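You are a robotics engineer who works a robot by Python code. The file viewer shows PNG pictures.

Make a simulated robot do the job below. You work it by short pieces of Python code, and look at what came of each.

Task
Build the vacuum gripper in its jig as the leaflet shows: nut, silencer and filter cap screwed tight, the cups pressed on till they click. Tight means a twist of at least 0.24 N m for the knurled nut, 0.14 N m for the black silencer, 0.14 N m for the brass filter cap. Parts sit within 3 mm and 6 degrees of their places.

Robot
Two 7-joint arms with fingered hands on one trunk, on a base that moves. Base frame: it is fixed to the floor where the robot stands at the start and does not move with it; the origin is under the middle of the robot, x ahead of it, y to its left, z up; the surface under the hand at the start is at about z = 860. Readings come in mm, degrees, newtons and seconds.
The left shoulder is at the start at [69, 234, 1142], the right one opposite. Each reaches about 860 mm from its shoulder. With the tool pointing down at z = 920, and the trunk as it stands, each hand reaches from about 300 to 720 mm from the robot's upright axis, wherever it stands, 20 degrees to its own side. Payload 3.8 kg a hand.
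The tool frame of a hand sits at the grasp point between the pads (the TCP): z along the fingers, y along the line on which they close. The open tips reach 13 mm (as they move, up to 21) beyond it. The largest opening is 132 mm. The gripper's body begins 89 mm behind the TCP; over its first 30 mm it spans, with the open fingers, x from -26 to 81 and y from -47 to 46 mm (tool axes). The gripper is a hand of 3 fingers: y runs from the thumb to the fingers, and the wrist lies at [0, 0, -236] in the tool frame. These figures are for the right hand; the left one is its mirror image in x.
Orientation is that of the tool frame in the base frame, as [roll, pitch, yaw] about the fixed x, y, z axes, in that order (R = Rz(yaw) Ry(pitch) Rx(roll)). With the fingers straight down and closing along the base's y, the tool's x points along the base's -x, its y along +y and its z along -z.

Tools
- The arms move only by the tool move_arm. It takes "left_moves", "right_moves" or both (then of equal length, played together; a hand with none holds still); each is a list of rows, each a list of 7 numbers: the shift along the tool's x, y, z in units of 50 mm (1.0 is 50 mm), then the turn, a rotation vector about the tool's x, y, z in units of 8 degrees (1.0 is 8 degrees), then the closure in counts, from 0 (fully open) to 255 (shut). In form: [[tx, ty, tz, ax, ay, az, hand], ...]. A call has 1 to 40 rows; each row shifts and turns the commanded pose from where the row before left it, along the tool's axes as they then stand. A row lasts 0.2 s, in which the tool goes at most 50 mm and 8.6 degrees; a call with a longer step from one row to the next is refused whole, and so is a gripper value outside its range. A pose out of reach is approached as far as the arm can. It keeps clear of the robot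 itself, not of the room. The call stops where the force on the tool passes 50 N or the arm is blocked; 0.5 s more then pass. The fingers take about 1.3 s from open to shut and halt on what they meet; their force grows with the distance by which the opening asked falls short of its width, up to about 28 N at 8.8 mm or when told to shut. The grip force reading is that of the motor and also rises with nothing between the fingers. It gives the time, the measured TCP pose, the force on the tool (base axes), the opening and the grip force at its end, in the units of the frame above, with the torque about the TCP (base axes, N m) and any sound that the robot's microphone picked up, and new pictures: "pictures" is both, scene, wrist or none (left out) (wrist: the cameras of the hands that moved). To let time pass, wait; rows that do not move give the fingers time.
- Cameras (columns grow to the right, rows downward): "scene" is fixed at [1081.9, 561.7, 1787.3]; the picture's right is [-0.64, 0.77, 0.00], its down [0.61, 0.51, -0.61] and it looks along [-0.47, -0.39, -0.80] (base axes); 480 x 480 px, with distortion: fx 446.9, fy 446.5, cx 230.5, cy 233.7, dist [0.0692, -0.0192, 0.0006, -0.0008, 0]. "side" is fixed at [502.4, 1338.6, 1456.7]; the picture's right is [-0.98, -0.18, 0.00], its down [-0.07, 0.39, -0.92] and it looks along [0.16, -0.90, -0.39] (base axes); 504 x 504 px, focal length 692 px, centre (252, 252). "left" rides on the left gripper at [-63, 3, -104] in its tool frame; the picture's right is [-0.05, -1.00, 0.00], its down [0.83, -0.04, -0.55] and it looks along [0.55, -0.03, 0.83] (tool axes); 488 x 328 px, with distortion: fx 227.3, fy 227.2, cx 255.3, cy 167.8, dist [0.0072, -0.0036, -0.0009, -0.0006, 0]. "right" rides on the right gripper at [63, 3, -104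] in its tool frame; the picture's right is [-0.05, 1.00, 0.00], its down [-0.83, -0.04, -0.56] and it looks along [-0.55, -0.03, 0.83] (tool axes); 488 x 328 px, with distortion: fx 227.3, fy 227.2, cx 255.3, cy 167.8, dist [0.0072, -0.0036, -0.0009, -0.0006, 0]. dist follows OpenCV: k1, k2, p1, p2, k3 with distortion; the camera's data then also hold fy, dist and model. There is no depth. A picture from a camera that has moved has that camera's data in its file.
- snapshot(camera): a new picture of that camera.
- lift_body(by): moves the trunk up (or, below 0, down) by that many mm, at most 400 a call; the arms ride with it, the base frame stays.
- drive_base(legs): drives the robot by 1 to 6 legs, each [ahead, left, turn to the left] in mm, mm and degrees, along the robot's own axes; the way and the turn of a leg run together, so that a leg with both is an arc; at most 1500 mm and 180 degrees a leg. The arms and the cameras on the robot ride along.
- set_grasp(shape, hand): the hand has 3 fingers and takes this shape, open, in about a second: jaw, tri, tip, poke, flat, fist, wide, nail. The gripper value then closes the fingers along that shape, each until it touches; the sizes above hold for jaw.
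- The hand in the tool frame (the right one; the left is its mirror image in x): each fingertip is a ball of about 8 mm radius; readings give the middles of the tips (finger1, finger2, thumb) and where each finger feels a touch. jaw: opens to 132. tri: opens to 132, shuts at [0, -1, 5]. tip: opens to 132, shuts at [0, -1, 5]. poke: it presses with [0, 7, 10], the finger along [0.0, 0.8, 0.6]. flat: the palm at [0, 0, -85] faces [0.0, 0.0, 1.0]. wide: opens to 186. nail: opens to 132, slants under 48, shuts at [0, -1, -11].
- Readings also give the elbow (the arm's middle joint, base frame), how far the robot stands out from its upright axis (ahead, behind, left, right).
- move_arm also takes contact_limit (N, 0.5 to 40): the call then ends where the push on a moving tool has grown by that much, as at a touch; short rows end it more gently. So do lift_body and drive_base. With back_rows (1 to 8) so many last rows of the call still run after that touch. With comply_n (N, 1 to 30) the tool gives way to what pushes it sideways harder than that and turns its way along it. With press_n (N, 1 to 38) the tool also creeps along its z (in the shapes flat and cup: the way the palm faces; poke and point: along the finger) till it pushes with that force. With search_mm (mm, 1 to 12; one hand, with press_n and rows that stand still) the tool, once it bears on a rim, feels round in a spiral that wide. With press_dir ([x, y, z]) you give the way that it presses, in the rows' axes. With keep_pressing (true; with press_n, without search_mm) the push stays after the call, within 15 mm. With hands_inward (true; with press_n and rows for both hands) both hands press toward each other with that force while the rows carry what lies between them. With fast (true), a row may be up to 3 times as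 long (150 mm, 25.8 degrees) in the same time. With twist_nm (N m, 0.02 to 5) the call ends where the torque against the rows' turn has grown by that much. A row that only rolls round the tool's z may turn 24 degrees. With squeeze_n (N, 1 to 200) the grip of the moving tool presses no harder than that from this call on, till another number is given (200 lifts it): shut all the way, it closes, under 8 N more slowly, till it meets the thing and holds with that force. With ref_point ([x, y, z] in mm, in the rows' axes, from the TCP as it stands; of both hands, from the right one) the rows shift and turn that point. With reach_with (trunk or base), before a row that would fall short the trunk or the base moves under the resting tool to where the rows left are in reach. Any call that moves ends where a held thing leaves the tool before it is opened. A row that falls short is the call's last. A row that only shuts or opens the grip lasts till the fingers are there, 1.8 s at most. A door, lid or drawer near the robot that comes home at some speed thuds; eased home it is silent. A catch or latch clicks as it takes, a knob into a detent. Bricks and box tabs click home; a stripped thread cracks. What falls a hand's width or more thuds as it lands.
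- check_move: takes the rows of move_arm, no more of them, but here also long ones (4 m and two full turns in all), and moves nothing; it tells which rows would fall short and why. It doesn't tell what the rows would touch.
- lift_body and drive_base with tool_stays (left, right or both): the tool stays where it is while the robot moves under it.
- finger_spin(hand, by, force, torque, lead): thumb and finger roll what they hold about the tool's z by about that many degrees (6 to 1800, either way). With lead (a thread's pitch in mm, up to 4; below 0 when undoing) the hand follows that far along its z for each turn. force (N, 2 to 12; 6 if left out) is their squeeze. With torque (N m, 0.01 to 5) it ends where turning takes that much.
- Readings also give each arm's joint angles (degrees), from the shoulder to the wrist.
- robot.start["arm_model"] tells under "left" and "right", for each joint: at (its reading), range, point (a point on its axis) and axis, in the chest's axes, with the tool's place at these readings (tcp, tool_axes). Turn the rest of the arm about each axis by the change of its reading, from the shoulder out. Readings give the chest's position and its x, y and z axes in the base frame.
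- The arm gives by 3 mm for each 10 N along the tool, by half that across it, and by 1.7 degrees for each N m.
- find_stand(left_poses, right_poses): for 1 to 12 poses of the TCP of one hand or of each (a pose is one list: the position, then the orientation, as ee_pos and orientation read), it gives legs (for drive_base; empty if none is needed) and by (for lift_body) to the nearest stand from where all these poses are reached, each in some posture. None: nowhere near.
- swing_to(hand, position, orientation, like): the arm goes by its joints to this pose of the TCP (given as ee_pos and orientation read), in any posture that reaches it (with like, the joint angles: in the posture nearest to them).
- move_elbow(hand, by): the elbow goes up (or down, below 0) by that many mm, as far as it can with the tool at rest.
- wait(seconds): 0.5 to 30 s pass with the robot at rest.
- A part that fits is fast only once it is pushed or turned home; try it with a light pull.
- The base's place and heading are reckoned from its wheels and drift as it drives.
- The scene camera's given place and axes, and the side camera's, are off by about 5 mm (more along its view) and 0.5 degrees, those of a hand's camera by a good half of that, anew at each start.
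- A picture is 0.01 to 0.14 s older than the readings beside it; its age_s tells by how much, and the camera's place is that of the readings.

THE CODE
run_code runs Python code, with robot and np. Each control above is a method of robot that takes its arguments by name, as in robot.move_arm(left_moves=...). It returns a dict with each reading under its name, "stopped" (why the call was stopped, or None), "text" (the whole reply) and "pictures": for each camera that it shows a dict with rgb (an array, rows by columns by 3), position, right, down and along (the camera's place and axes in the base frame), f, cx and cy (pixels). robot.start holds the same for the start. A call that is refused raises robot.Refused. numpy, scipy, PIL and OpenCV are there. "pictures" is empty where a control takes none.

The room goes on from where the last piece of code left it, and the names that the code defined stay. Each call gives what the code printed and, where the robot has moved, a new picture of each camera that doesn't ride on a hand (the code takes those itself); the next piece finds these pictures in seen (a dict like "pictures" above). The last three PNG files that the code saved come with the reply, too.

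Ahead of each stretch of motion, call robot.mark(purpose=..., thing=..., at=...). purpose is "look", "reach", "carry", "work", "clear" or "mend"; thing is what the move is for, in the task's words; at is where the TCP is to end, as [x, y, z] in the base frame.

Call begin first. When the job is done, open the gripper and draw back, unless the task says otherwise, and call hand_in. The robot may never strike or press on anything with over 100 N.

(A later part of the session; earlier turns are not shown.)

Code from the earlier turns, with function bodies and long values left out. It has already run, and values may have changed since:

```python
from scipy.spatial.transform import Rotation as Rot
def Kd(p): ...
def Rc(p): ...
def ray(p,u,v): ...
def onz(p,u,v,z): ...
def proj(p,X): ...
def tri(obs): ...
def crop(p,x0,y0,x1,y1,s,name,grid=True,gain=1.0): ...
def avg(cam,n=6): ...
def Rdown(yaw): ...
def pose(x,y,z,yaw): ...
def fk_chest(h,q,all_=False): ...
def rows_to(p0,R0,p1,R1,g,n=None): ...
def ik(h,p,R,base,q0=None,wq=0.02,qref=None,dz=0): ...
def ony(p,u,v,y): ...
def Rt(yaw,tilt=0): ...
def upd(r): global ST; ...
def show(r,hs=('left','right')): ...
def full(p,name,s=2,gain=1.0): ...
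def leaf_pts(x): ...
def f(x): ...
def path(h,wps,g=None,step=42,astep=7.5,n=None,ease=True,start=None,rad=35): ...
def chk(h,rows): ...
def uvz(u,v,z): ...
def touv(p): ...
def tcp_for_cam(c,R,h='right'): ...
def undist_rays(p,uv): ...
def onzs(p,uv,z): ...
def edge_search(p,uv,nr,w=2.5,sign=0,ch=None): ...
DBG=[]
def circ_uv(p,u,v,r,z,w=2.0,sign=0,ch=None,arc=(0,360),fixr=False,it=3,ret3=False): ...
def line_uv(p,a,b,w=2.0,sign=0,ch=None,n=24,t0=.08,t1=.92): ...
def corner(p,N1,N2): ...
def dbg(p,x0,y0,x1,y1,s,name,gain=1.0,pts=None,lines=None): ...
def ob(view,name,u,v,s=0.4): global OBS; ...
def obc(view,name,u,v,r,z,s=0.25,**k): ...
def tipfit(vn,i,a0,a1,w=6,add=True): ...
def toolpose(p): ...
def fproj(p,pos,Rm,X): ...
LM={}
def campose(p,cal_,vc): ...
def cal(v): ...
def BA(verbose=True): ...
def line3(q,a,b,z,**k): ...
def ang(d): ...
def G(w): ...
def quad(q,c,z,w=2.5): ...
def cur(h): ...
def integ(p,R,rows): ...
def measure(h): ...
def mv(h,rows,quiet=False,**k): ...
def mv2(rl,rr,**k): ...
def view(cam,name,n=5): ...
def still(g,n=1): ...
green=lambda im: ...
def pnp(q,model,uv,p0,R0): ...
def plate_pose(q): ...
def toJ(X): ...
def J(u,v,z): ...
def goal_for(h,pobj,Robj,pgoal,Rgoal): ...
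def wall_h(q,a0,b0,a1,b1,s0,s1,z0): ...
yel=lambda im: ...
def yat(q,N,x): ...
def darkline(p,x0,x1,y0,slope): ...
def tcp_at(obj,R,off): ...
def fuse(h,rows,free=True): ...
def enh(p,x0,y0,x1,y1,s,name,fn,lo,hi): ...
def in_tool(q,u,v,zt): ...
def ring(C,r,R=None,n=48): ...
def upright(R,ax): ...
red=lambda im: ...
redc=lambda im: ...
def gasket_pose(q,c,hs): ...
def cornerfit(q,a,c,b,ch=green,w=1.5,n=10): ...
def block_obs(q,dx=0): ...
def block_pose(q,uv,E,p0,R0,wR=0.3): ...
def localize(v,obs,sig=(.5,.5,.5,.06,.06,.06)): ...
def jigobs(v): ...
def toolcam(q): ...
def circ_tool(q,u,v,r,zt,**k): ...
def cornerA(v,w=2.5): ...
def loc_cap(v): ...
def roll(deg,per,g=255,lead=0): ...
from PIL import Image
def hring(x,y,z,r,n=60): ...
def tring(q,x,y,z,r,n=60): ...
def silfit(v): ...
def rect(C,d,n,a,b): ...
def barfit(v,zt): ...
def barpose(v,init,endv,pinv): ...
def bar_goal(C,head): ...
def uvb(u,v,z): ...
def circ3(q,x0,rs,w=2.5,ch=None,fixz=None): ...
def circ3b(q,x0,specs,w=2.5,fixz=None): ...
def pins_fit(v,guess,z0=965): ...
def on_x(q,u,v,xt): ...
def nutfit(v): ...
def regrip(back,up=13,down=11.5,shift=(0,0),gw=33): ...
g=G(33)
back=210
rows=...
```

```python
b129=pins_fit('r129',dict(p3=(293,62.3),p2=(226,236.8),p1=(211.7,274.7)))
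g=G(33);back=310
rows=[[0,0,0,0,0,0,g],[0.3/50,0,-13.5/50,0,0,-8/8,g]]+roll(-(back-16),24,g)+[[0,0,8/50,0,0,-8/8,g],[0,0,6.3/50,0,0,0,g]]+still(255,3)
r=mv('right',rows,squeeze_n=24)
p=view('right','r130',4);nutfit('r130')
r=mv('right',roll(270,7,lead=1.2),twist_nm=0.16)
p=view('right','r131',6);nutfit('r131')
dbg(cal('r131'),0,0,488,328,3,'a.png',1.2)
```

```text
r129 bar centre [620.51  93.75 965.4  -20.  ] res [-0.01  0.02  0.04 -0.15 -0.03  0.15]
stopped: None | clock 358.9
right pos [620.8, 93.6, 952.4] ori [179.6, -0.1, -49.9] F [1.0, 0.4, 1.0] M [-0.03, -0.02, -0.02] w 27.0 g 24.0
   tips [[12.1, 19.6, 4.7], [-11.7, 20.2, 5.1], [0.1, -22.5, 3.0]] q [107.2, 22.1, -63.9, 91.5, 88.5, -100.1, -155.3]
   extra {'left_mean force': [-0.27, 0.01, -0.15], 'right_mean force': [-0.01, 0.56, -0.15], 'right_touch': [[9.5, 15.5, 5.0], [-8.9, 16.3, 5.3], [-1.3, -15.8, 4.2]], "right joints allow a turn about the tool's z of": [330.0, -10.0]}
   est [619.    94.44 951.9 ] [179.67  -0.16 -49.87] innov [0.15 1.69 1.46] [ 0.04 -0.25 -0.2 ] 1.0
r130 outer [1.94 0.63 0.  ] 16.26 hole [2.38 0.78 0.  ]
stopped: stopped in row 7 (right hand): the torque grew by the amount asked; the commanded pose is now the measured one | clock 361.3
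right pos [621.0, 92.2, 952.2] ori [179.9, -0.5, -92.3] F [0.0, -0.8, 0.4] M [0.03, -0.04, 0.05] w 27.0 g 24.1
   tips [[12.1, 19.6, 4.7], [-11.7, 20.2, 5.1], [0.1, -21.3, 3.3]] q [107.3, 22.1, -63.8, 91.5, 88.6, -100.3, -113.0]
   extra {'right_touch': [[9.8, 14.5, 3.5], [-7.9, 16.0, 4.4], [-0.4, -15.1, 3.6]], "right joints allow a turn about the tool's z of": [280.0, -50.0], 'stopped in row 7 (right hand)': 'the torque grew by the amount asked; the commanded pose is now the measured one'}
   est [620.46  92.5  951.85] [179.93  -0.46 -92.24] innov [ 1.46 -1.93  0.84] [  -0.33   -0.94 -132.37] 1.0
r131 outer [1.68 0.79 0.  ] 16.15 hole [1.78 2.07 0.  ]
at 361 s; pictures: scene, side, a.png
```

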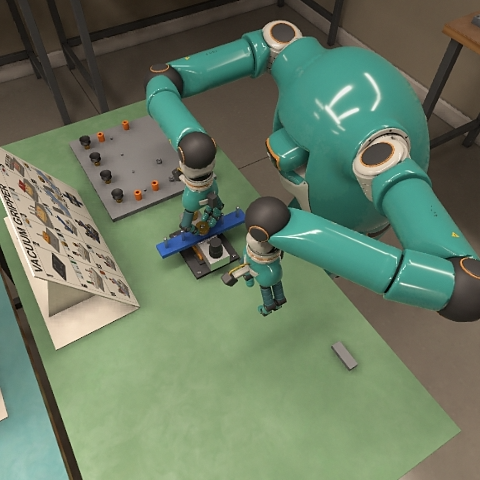

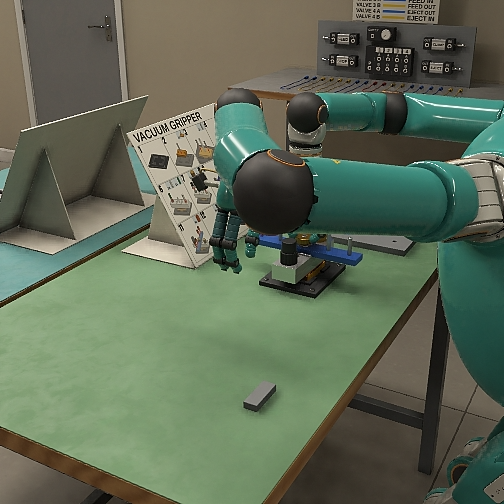

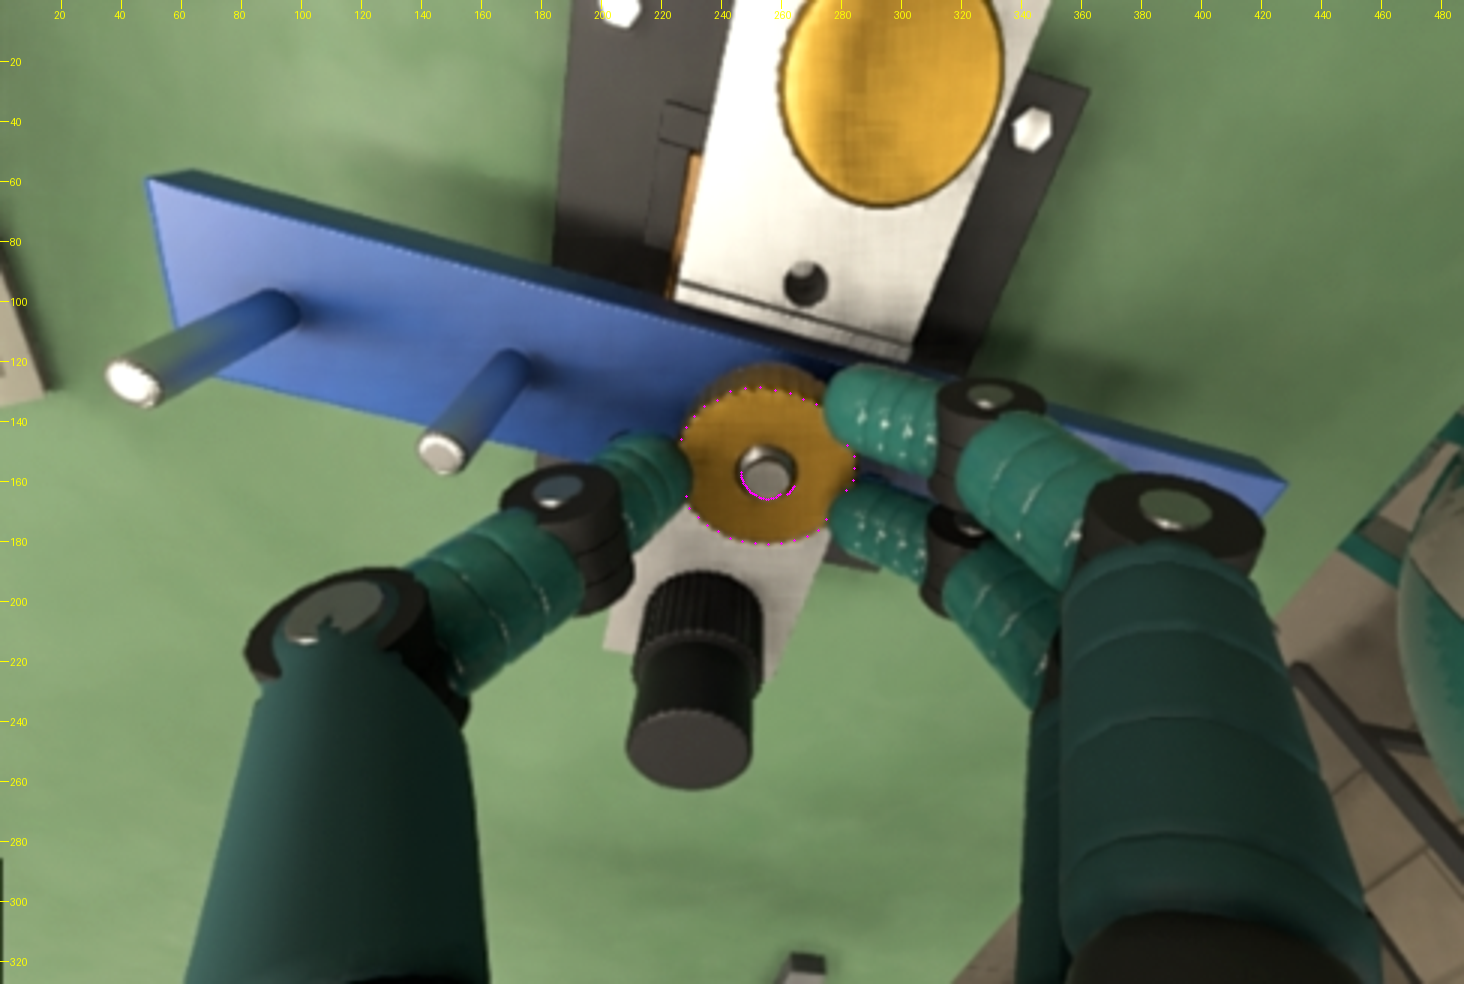

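```python
b131=pins_fit('r131',dict(p4=(44,127),p3=(147,150.3)))
q=cal('r131');T_,R=q['tp']
d=np.array([np.cos(np.radians(b131[3])),np.sin(np.radians(b131[3])),0])
for k,s_ in (('p2',-51.7),('p3',51.7)): print(k,R.inv().apply(b131[:3]+s_*d-T_).round(1))
print('knuckles',on_x(q,329.5,131.5,21),on_x(q,321.5,175,-3),on_x(q,185,163,9))
# bar edge and block edge headings
def head(q,a,b):
    N=line_uv(q,a,b,w=2);d=np.cross(N,[0,0,1]);return np.degrees(np.arctan2(d[1],d[0]))%180
print('bar',head(q,(50,60),(235,112))-180,'block',head(q,(244,2),(226,92)),head(q,(335,45),(304,112)),'jig',head(q,(190,2),(183.5,86)),head(q,(362,30),(330,100)))
p=view('scene','c131',8); crop(p,150,190,255,285,9,'b.png')
p=view('side','s131',8); crop(p,255,225,375,305,9,'c.png')
```

```text
r131 bar centre [620.17  93.24 965.16 -20.13] res [-0.  0.  0. -0.]
p2 [-16.5  49.5 -13.4]
p3 [ 15.3 -48.9 -13.3]
knuckles [ 21.   35.1 -12.7] [ -3.   34.4 -12.4] [  9.  -31.7 -15.3]
bar -20.10799758981767 block 69.55367168183595 69.4946853557101 jig 70.82713856225368 70.66552591569403
at 361 s; pictures: b.png, c.png
```

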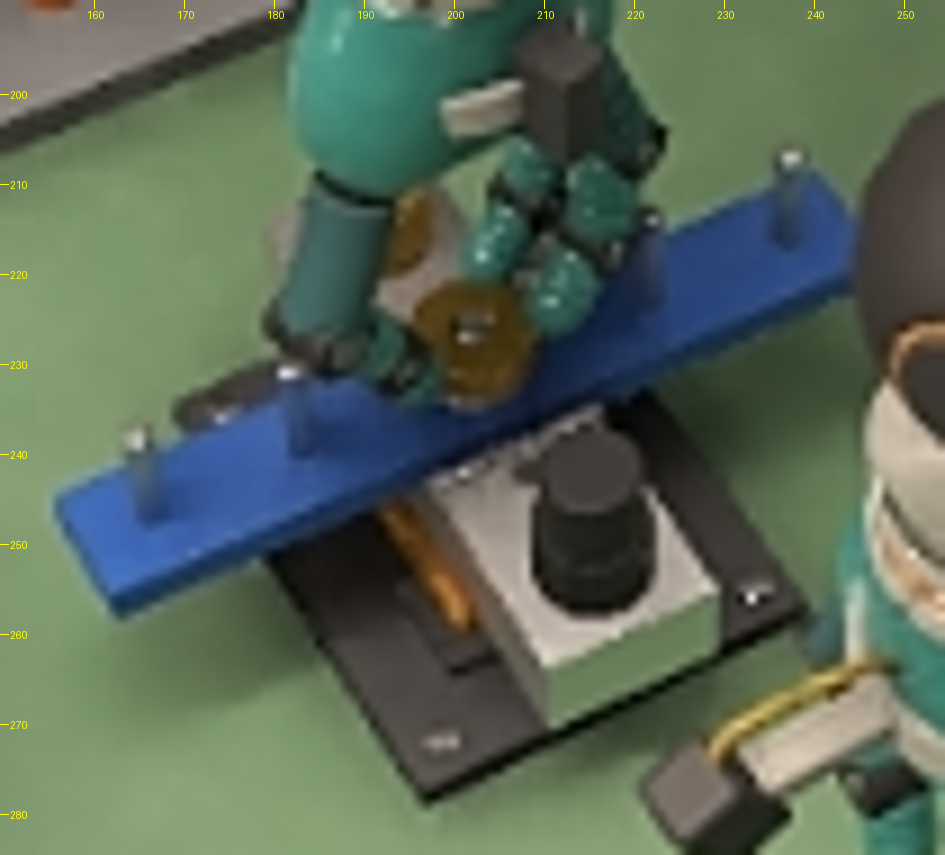

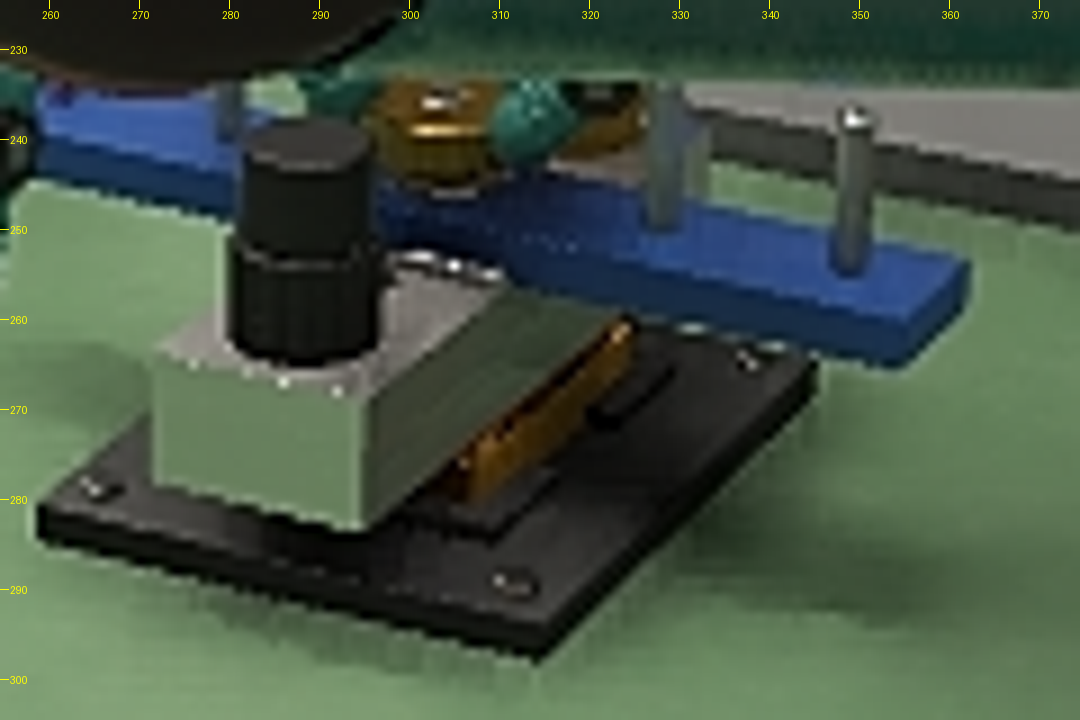

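```python
r=mv('right',roll(12,2.4)+still(255,2),twist_nm=0.32)
print([l for l in r['text'].split('\n') if 'sound' in l or 'heard' in l])
p=view('right','r132',6);q=cal('r132');nutfit('r132')
dbg(q,0,0,488,328,3,'a.png',1.2)
```

```text
stopped: None | clock 363.6
right pos [620.1, 92.8, 952.0] ori [-179.8, -0.4, -104.3] F [1.2, -2.7, -0.9] M [-0.04, -0.03, 0.25] w 27.0 g 23.6
   tips [[11.8, 18.3, 3.9], [-11.7, 20.2, 5.1], [0.1, -21.3, 3.3]] q [107.1, 22.2, -63.5, 92.0, 88.2, -100.5, -100.8]
   extra {'left_mean force': [0.03, -0.15, -0.19], 'right_mean force': [1.11, -1.95, 0.27], 'right_touch': [[8.1, 13.9, 4.2], [-8.4, 16.3, 5.6], [0.3, -15.3, 3.8]], "right joints allow a turn about the tool's z of": [270.0, -70.0]}
   est [620.06  92.66 951.47] [-179.86   -0.4  -104.23] innov [-0.73  0.3  -0.68] [ 0.06 -0.23  0.02] 0.55
[]
r132 outer [1.36 0.63 0.  ] 16.19 hole [1.25 2.08 0.  ]
at 364 s; pictures: scene, side, a.png
```

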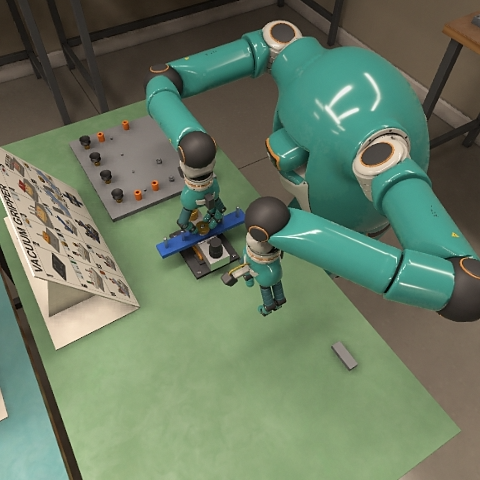

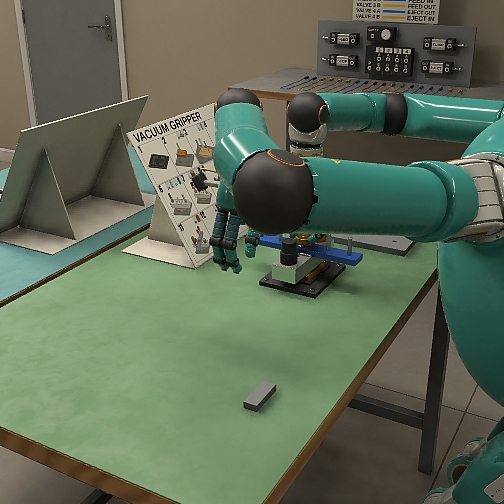

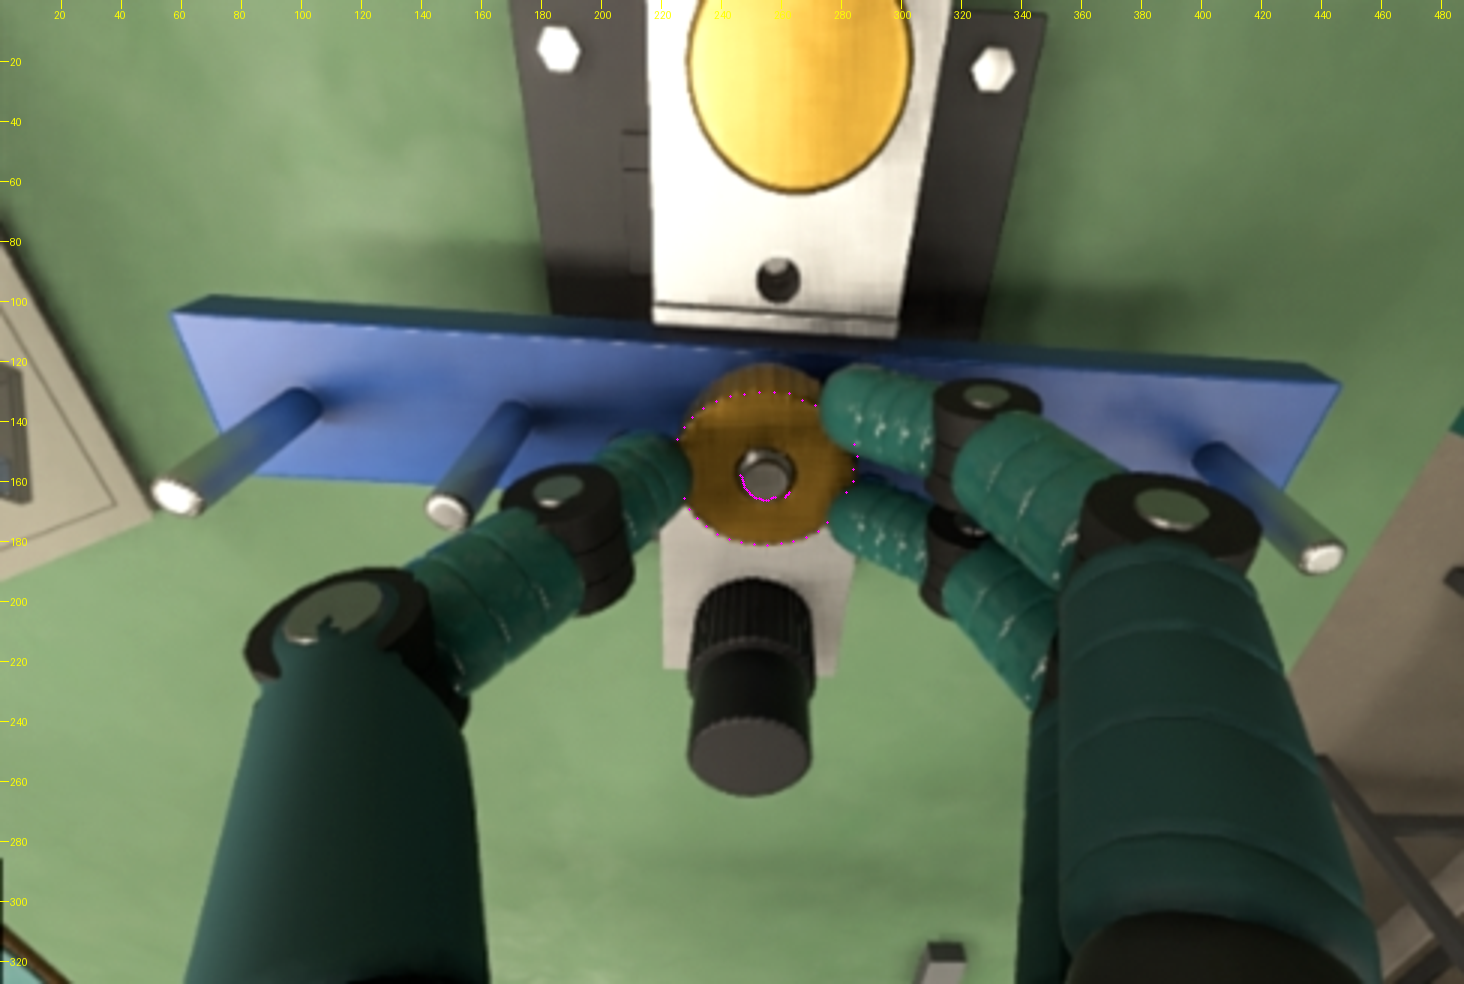

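```python
b132=pins_fit('r132',dict(p4=(58,165),p3=(149,170),p1=(440,185.5)))
q=cal('r132');print('block',head(q,(215,2),(217,98)),head(q,(316,2),(299,104)),'jig',head(q,(169,2),(183,100)),head(q,(348,6),(327,100)))
r=mv('right',roll(6,2)+still(255,2),twist_nm=0.16)
print([l for l in r['text'].split('\n') if 'sound' in l or 'heard' in l])
p=view('right','r133',6);q=cal('r133');nutfit('r133')
dbg(q,0,0,488,328,3,'a.png',1.2)
```

```text
r132 bar centre [619.46  93.58 965.83 -20.42] res [-0.18  0.03  0.23  0.02 -0.05 -0.05]
block 69.47464644188994 69.651036232571 jig 71.06650225128396 70.9966490909217
stopped: None | clock 364.7
right pos [620.2, 92.7, 952.0] ori [-179.9, -0.5, -109.7] F [-1.9, -2.2, -0.6] M [0.03, -0.02, 0.3] w 27.1 g 24.0
   tips [[11.8, 18.3, 3.9], [-11.7, 20.2, 5.1], [0.1, -21.3, 3.3]] q [107.0, 22.1, -63.5, 91.7, 88.1, -100.7, -95.4]
   extra {'left_mean force': [0.12, -0.48, -0.16], 'right_mean force': [-1.85, -1.7, 0.54], 'right_touch': [[8.2, 13.9, 4.5], [-9.0, 15.1, 4.6], [0.6, -15.8, 4.2]], "right joints allow a turn about the tool's z of": [270.0, -70.0]}
   est [619.53  92.92 951.76] [-179.84   -0.43 -109.96] innov [-0.96  0.47  0.52] [-0.07  0.07  0.5 ] 0.55
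[]
r133 outer [1.75 1.04 0.  ] 16.55 hole [1.87 1.04 0.  ]
at 365 s; pictures: scene, side, a.png
```

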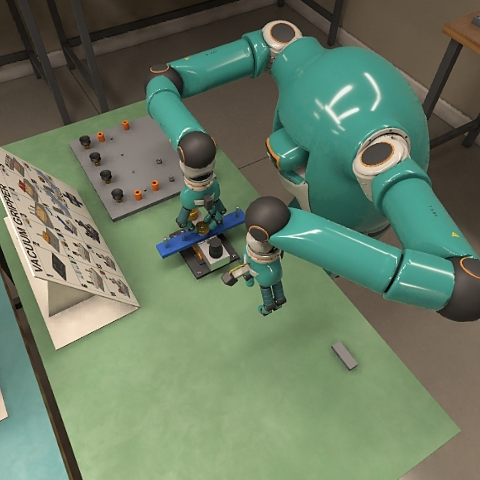

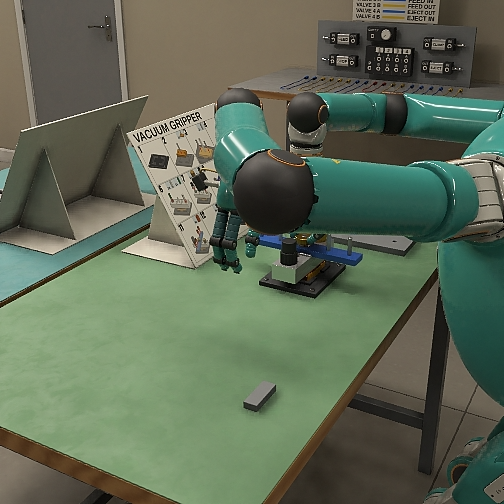

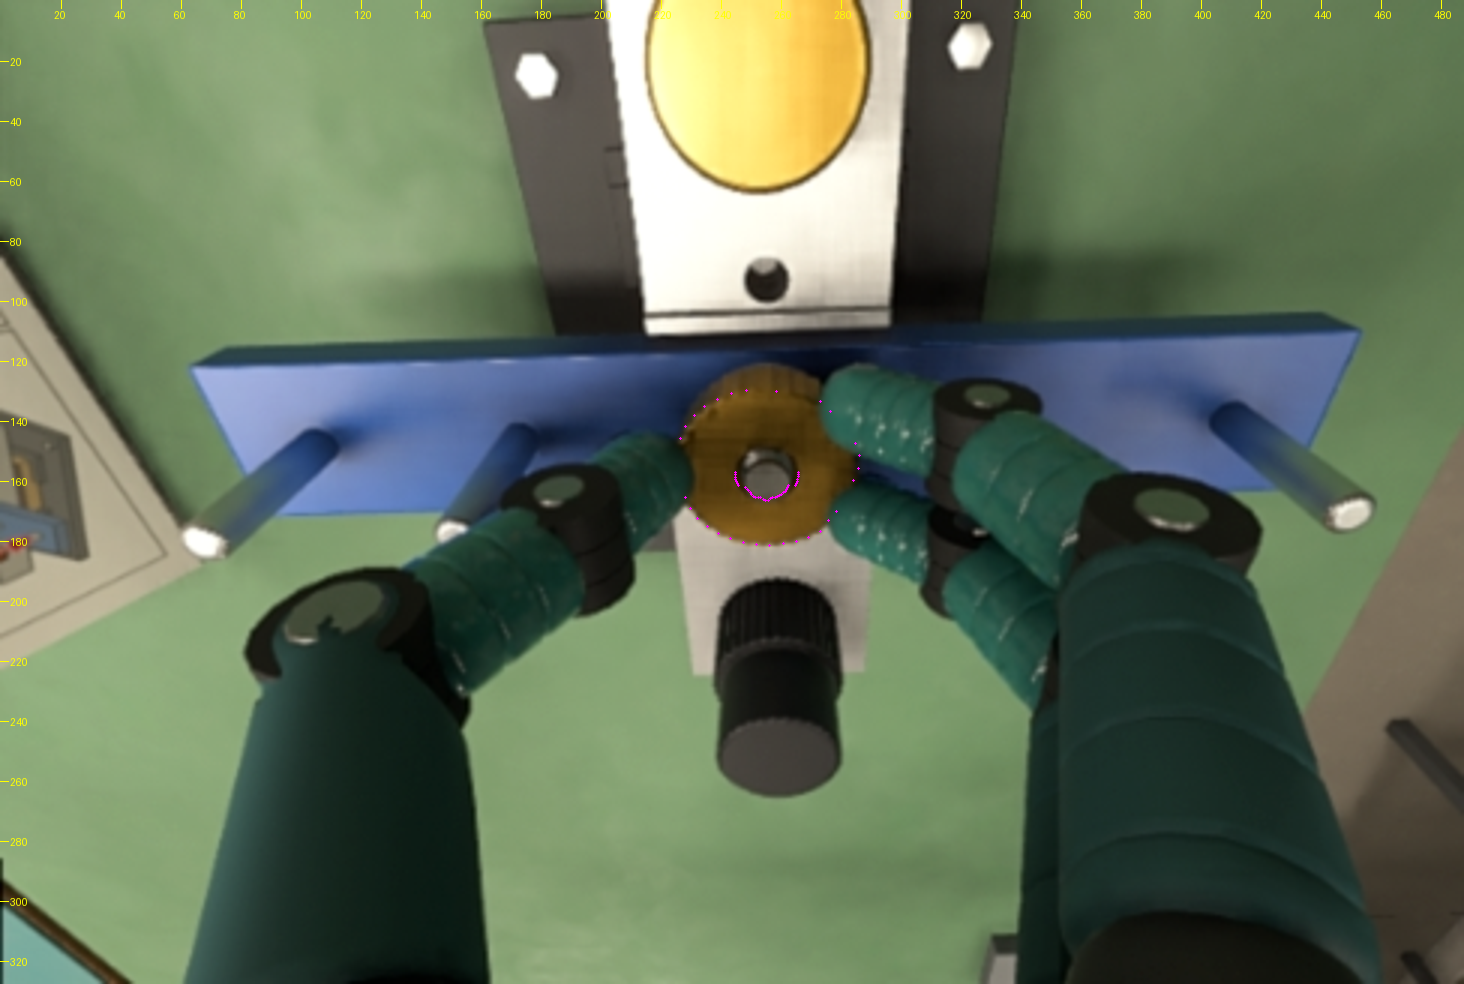

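```python
r=mv('right',roll(6,2)+still(255,2),twist_nm=0.12)
print([l for l in r['text'].split('\n') if 'sound' in l or 'heard' in l])
p=view('right','r134',6);q=cal('r134')
b134=pins_fit('r134',dict(p4=(77,193),p1=(459,154)))
dbg(q,0,0,488,328,3,'a.png',1.2)
```

```text
stopped: None | clock 365.8
right pos [620.2, 92.4, 952.1] ori [-179.7, -0.7, -115.9] F [-4.2, -3.3, -0.3] M [0.0, -0.06, 0.35] w 27.1 g 24.0
   tips [[11.8, 18.3, 3.9], [-11.7, 20.2, 5.1], [0.1, -21.3, 3.3]] q [107.0, 21.9, -63.4, 91.5, 88.0, -101.0, -89.3]
   extra {'left_mean force': [-0.29, -0.18, 0.25], 'right_mean force': [-2.88, -3.17, 0.15], 'right_touch': [[8.2, 14.6, 3.9], [-9.6, 16.0, 4.9], [-0.3, -14.8, 3.5]], "right joints allow a turn about the tool's z of": [260.0, -80.0]}
   est [619.72  92.54 951.44] [-179.75   -0.56 -115.92] innov [ 0.34 -0.69 -0.57] [-0.28  0.04  0.07] 0.55
[]
r134 bar centre [618.76  94.   965.56 -20.5 ] res [ 0. -0. -0.  0.]
at 366 s; pictures: scene, side, a.png
```

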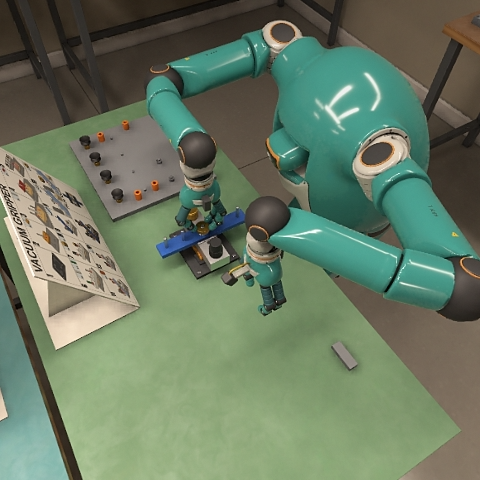

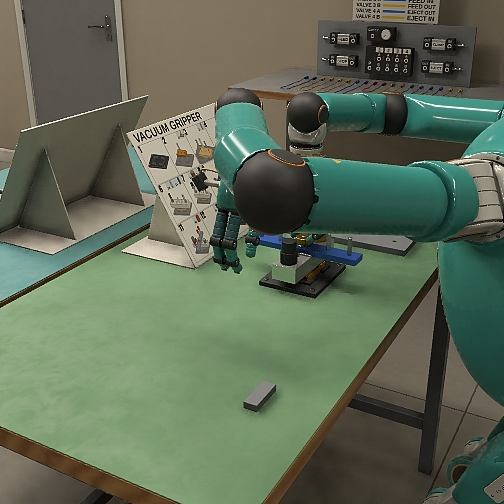

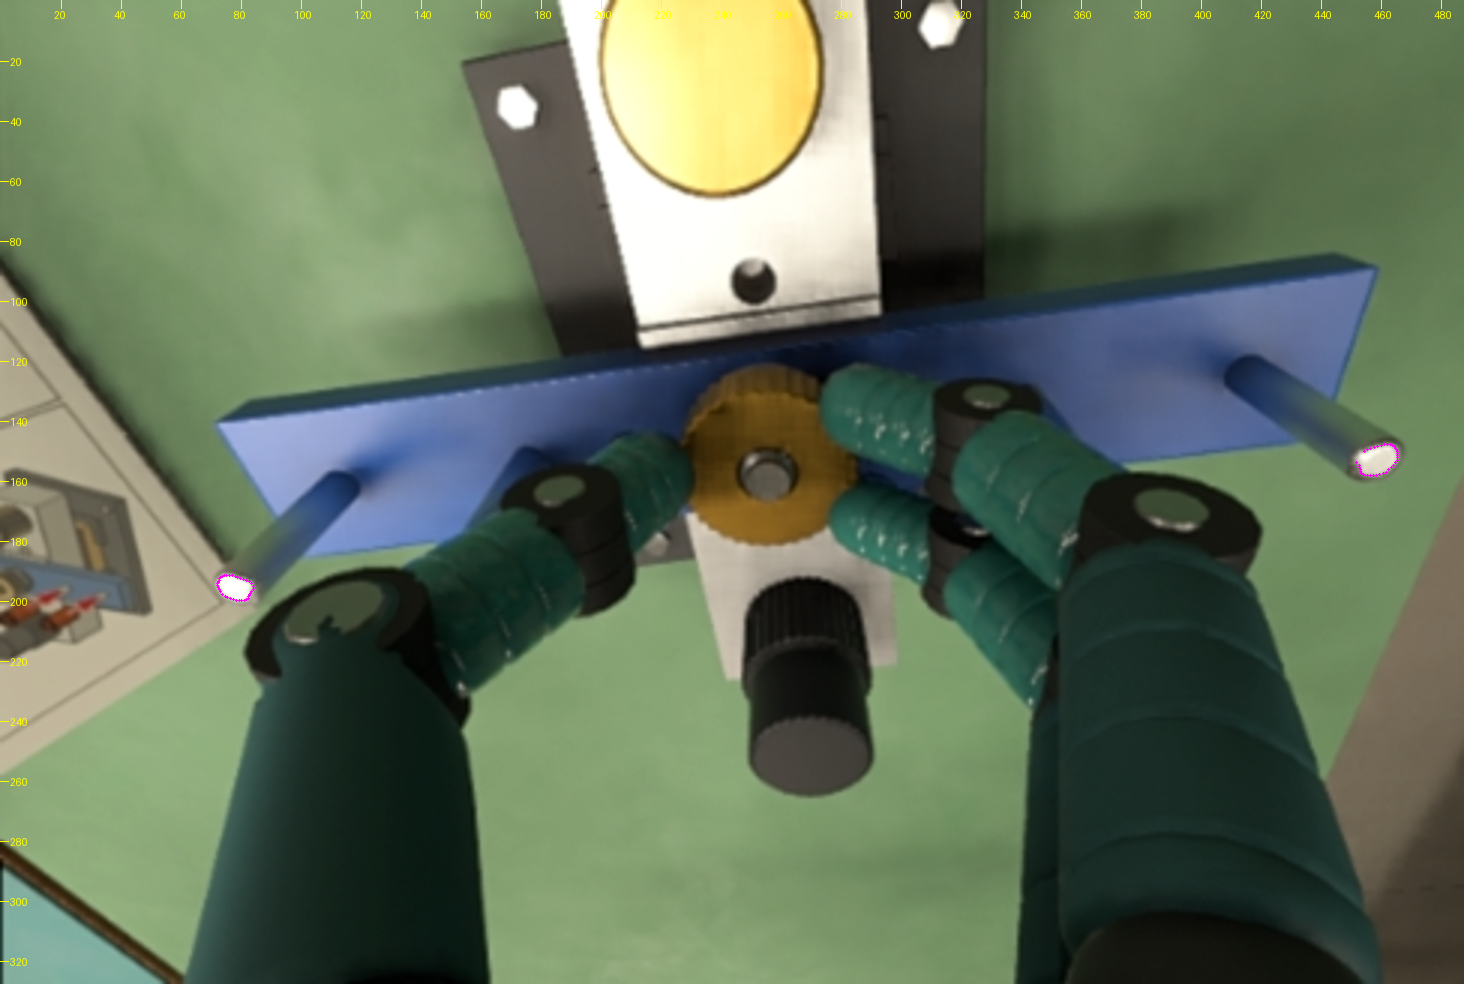

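```python
def Rr(yaw,roll_=177.3): return Rot.from_euler('xyz',[roll_,0,yaw],degrees=True)
p0,R0=cur('right')
robot.mark(purpose='clear',thing='knurled nut',at=[p0[0],p0[1],990])
r=mv('right',[[0,0,0,0,0,0,G(31)]],quiet=True,squeeze_n=6)
r=mv('right',path('right',[(p0+[0,0,36],R0)],step=25))
p=view('right','r135',6);q=cal('r135');DBG.clear()
dbg(q,0,0,488,328,3,'a.png',1.2)
S=LM['sp1'];Rs=Rr(140);T=tcp_at(S,Rs,[0,3.3,-1]);print(T)
robot.mark(purpose='reach',thing='orange spacer',at=list(T))
p0,R0=cur('right')
rw=path('right',[(p0+[-5,-50,8],Rdown(222)),([T[0],T[1],960],Rr(146)),(T+[0,0,22],Rs)],g=G(30),rad=30,astep=8.2)
if chk('right',rw):
    r=mv('right',rw)
    p=view('right','r136',6);q=cal('r136');DBG.clear()
    u=proj(q,S)[0];c=circ_uv(q,u[0],u[1],8,899.2,w=4,ret3=True);print(c);print(circ_uv(q,*proj(q,c[0])[0],4.4,899.2,w=2,ret3=True))
    dbg(q,170,70,340,210,7,'b.png',1.1)
```

```text
stopped: None | clock 368.4
right pos [621.9, 92.2, 987.1] ori [179.9, -0.6, -116.4] F [-0.5, 0.7, -0.1] M [0.04, -0.01, 0.02] w 33.0 g 0.0
   tips [[11.2, 23.2, 4.8], [-11.3, 23.7, 4.8], [0.2, -23.6, 2.9]] q [112.1, 23.5, -63.8, 90.0, 93.6, -100.8, -89.3]
   extra {"right joints allow a turn about the tool's z of": [260.0, -80.0]}
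   est [620.45  92.16 987.19] [-179.94   -0.56 -116.18] innov [ 1.32 -0.69 -0.46] [ 0.15  0.32 -0.48] 0.55
[ 563.39 -135.97  898.  ]
14 rows: every row is in reach
right fingertips at the last pose, as now bent (base frame): [[568.0, -109.0, 916.0], [587.0, -124.0, 916.0], [547.0, -153.0, 916.0]]
stopped: None | clock 371.6
right pos [562.3, -135.1, 919.7] ori [177.2, -0.3, 139.5] F [-0.1, -0.4, 0.5] M [0.0, 0.01, -0.02] w 29.7 g 0.1
   tips [[11.2, 23.4, 5.7], [-12.1, 23.1, 6.0], [-0.1, -23.7, 4.3]] q [93.0, 60.7, -62.4, 110.4, 91.1, -91.2, -6.2]
   extra {"right joints allow a turn about the tool's z of": [170.0, -160.0]}
   est [ 562.23 -135.43  920.05] [177.17  -0.22 139.6 ] innov [-1.28  0.6   0.05] [ 0.27  0.09 -0.45] 0.9
(array([ 564.65, -133.46,  899.2 ]), np.float64(8.682004192495059), np.float64(0.14959466062275312))
(array([ 564.53, -133.61,  899.2 ]), np.float64(4.6948499804653565), np.float64(0.1163923246975473))
at 372 s; pictures: scene, side, a.png, b.png
```

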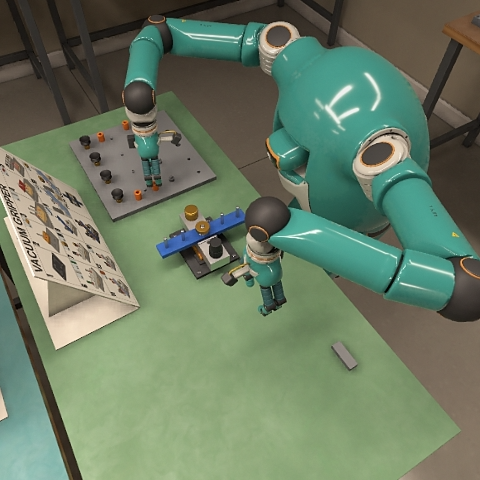

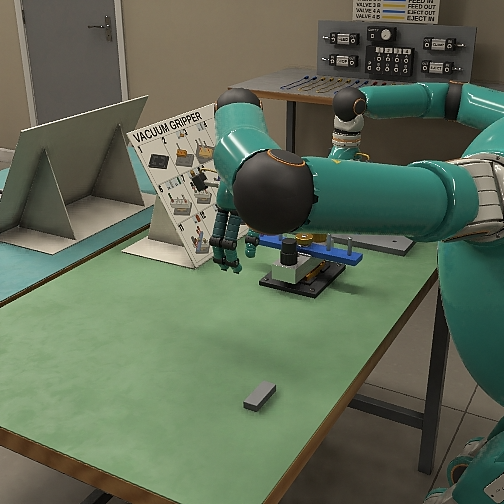

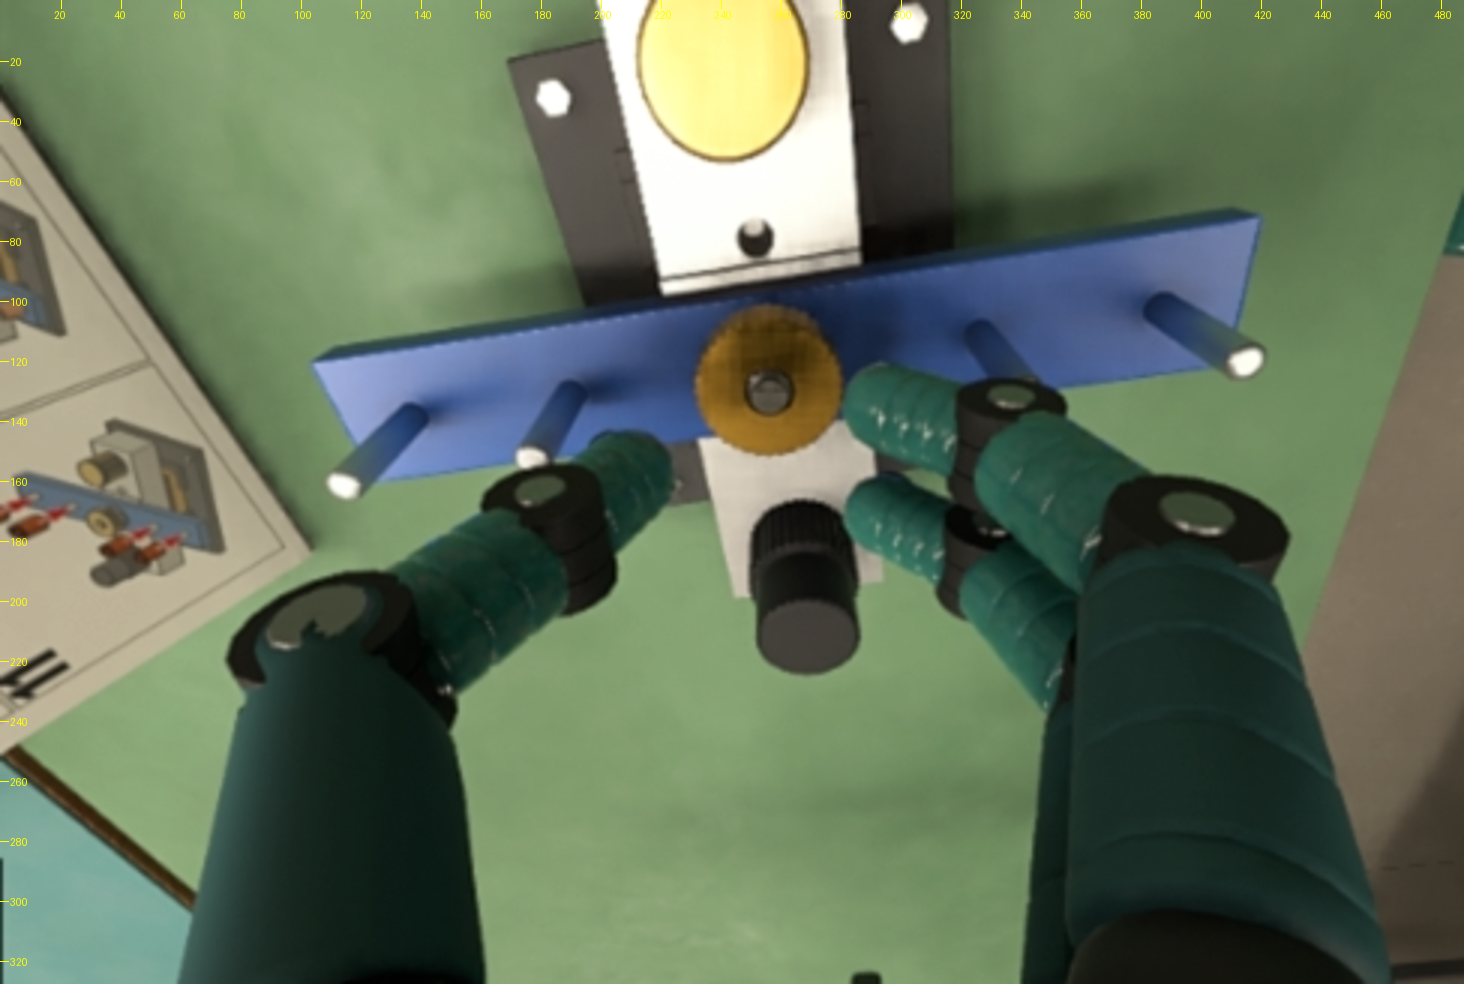

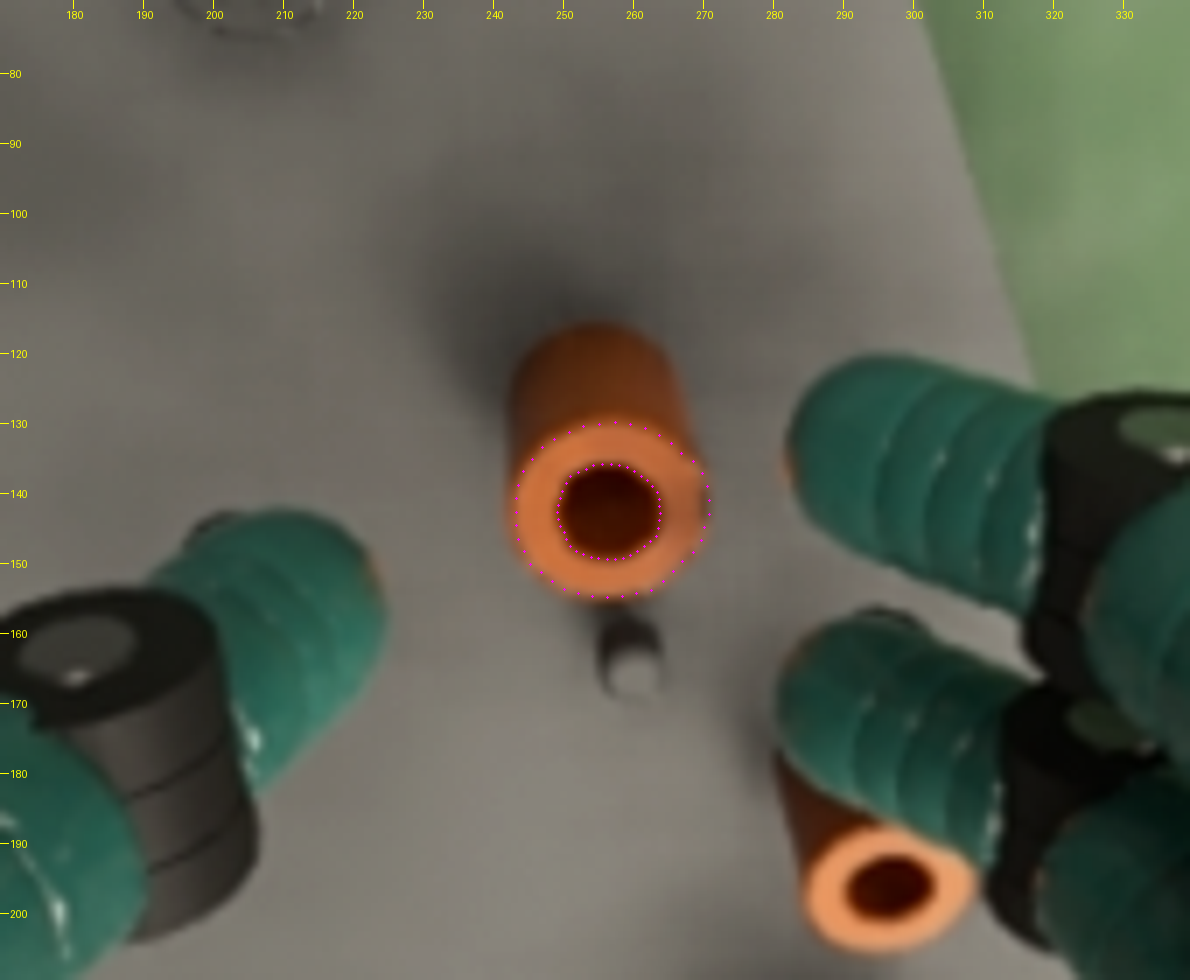

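```python
def orange(im): 
    im=im.astype(float);return im[...,0]-im[...,2]
Sc=np.array([564.6,-133.5,899.2]);T=tcp_at(Sc,Rs,[0,2.6,-1.5])
r=mv('right',path('right',[(T+[0,0,8],Rs),(T,Rs)],step=9,rad=3))
r=mv('right',still(255,3),squeeze_n=6)
p=view('right','r137',5)
robot.mark(purpose='carry',thing='orange spacer',at=[570.3,112.1,953])
p0,R0=cur('right')
r=mv('right',path('right',[(p0+[0,0,16],R0)],n=3))
p=view('right','r138',6)
ims=[]
for v in ('r137','r138'):
    dbg(cal(v),215,105,295,195,9,'t2.png',1.2);ims.append(Image.open('t2.png').copy())
W=Image.new('RGB',(sum(i.width for i in ims),ims[0].height));x=0
for i in ims: W.paste(i,(x,0));x+=i.width
W.save('a.png')
```

```text
stopped: None | clock 372.9
right pos [564.1, -133.3, 896.9] ori [177.2, 0.2, 139.9] F [0.0, -0.1, 0.1] M [0.0, 0.02, 0.03] w 29.7 g 0.1
   tips [[11.2, 23.4, 5.7], [-12.1, 23.1, 6.0], [-0.1, -23.7, 4.3]] q [90.9, 59.9, -63.6, 110.6, 88.2, -89.4, -6.3]
   extra {"right joints allow a turn about the tool's z of": [180.0, -160.0]}
   est [ 563.11 -134.66  897.27] [177.25   0.08 139.96] innov [ 0.25  1.41 -0.56] [-0.02 -0.18 -0.08] 0.55
stopped: None | clock 374.3
right pos [564.1, -133.3, 897.0] ori [177.2, 0.2, 139.9] F [-0.7, 0.7, -0.7] M [-0.02, -0.03, 0.03] w 6.4 g 4.3
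   tips [[12.1, 10.2, 5.3], [-11.9, 11.8, 6.4], [0.3, -13.0, 3.5]] q [90.9, 59.9, -63.6, 110.6, 88.2, -89.4, -6.3]
   extra {'left_mean force': [0.11, 0.31, -0.12], 'right_mean force': [-0.04, 0.04, 0.12], 'right_touch': [[6.8, 5.9, 5.5], [-7.5, 6.6, 5.0], [0.3, -6.5, 5.4]], "right joints allow a turn about the tool's z of": [180.0, -160.0]}
   est [ 563.14 -134.44  897.22] [177.23   0.11 139.95] innov [ 0.06  0.64 -0.15] [-0.01 -0.08 -0.03] 0.35
stopped: None | clock 375.2
right pos [562.7, -134.0, 913.6] ori [177.1, 0.2, 139.9] F [-0.1, 0.2, 0.3] M [0.01, -0.01, 0.0] w 5.7 g 4.1
   tips [[12.1, 10.2, 5.3], [-11.9, 11.8, 6.4], [0.3, -14.1, 5.2]] q [92.3, 60.3, -62.5, 110.7, 89.9, -90.9, -6.2]
   extra {'right_touch': [[7.3, 5.9, 4.2], [-6.6, 6.7, 6.3], [0.0, -7.1, 5.1]], "right joints allow a turn about the tool's z of": [170.0, -160.0]}
   est [ 562.87 -134.24  913.27] [177.19   0.17 139.92] innov [-0.49  0.35  0.09] [-0.01 -0.14 -0.04] 0.55
at 375 s; pictures: scene, side, t2.png, a.png
```

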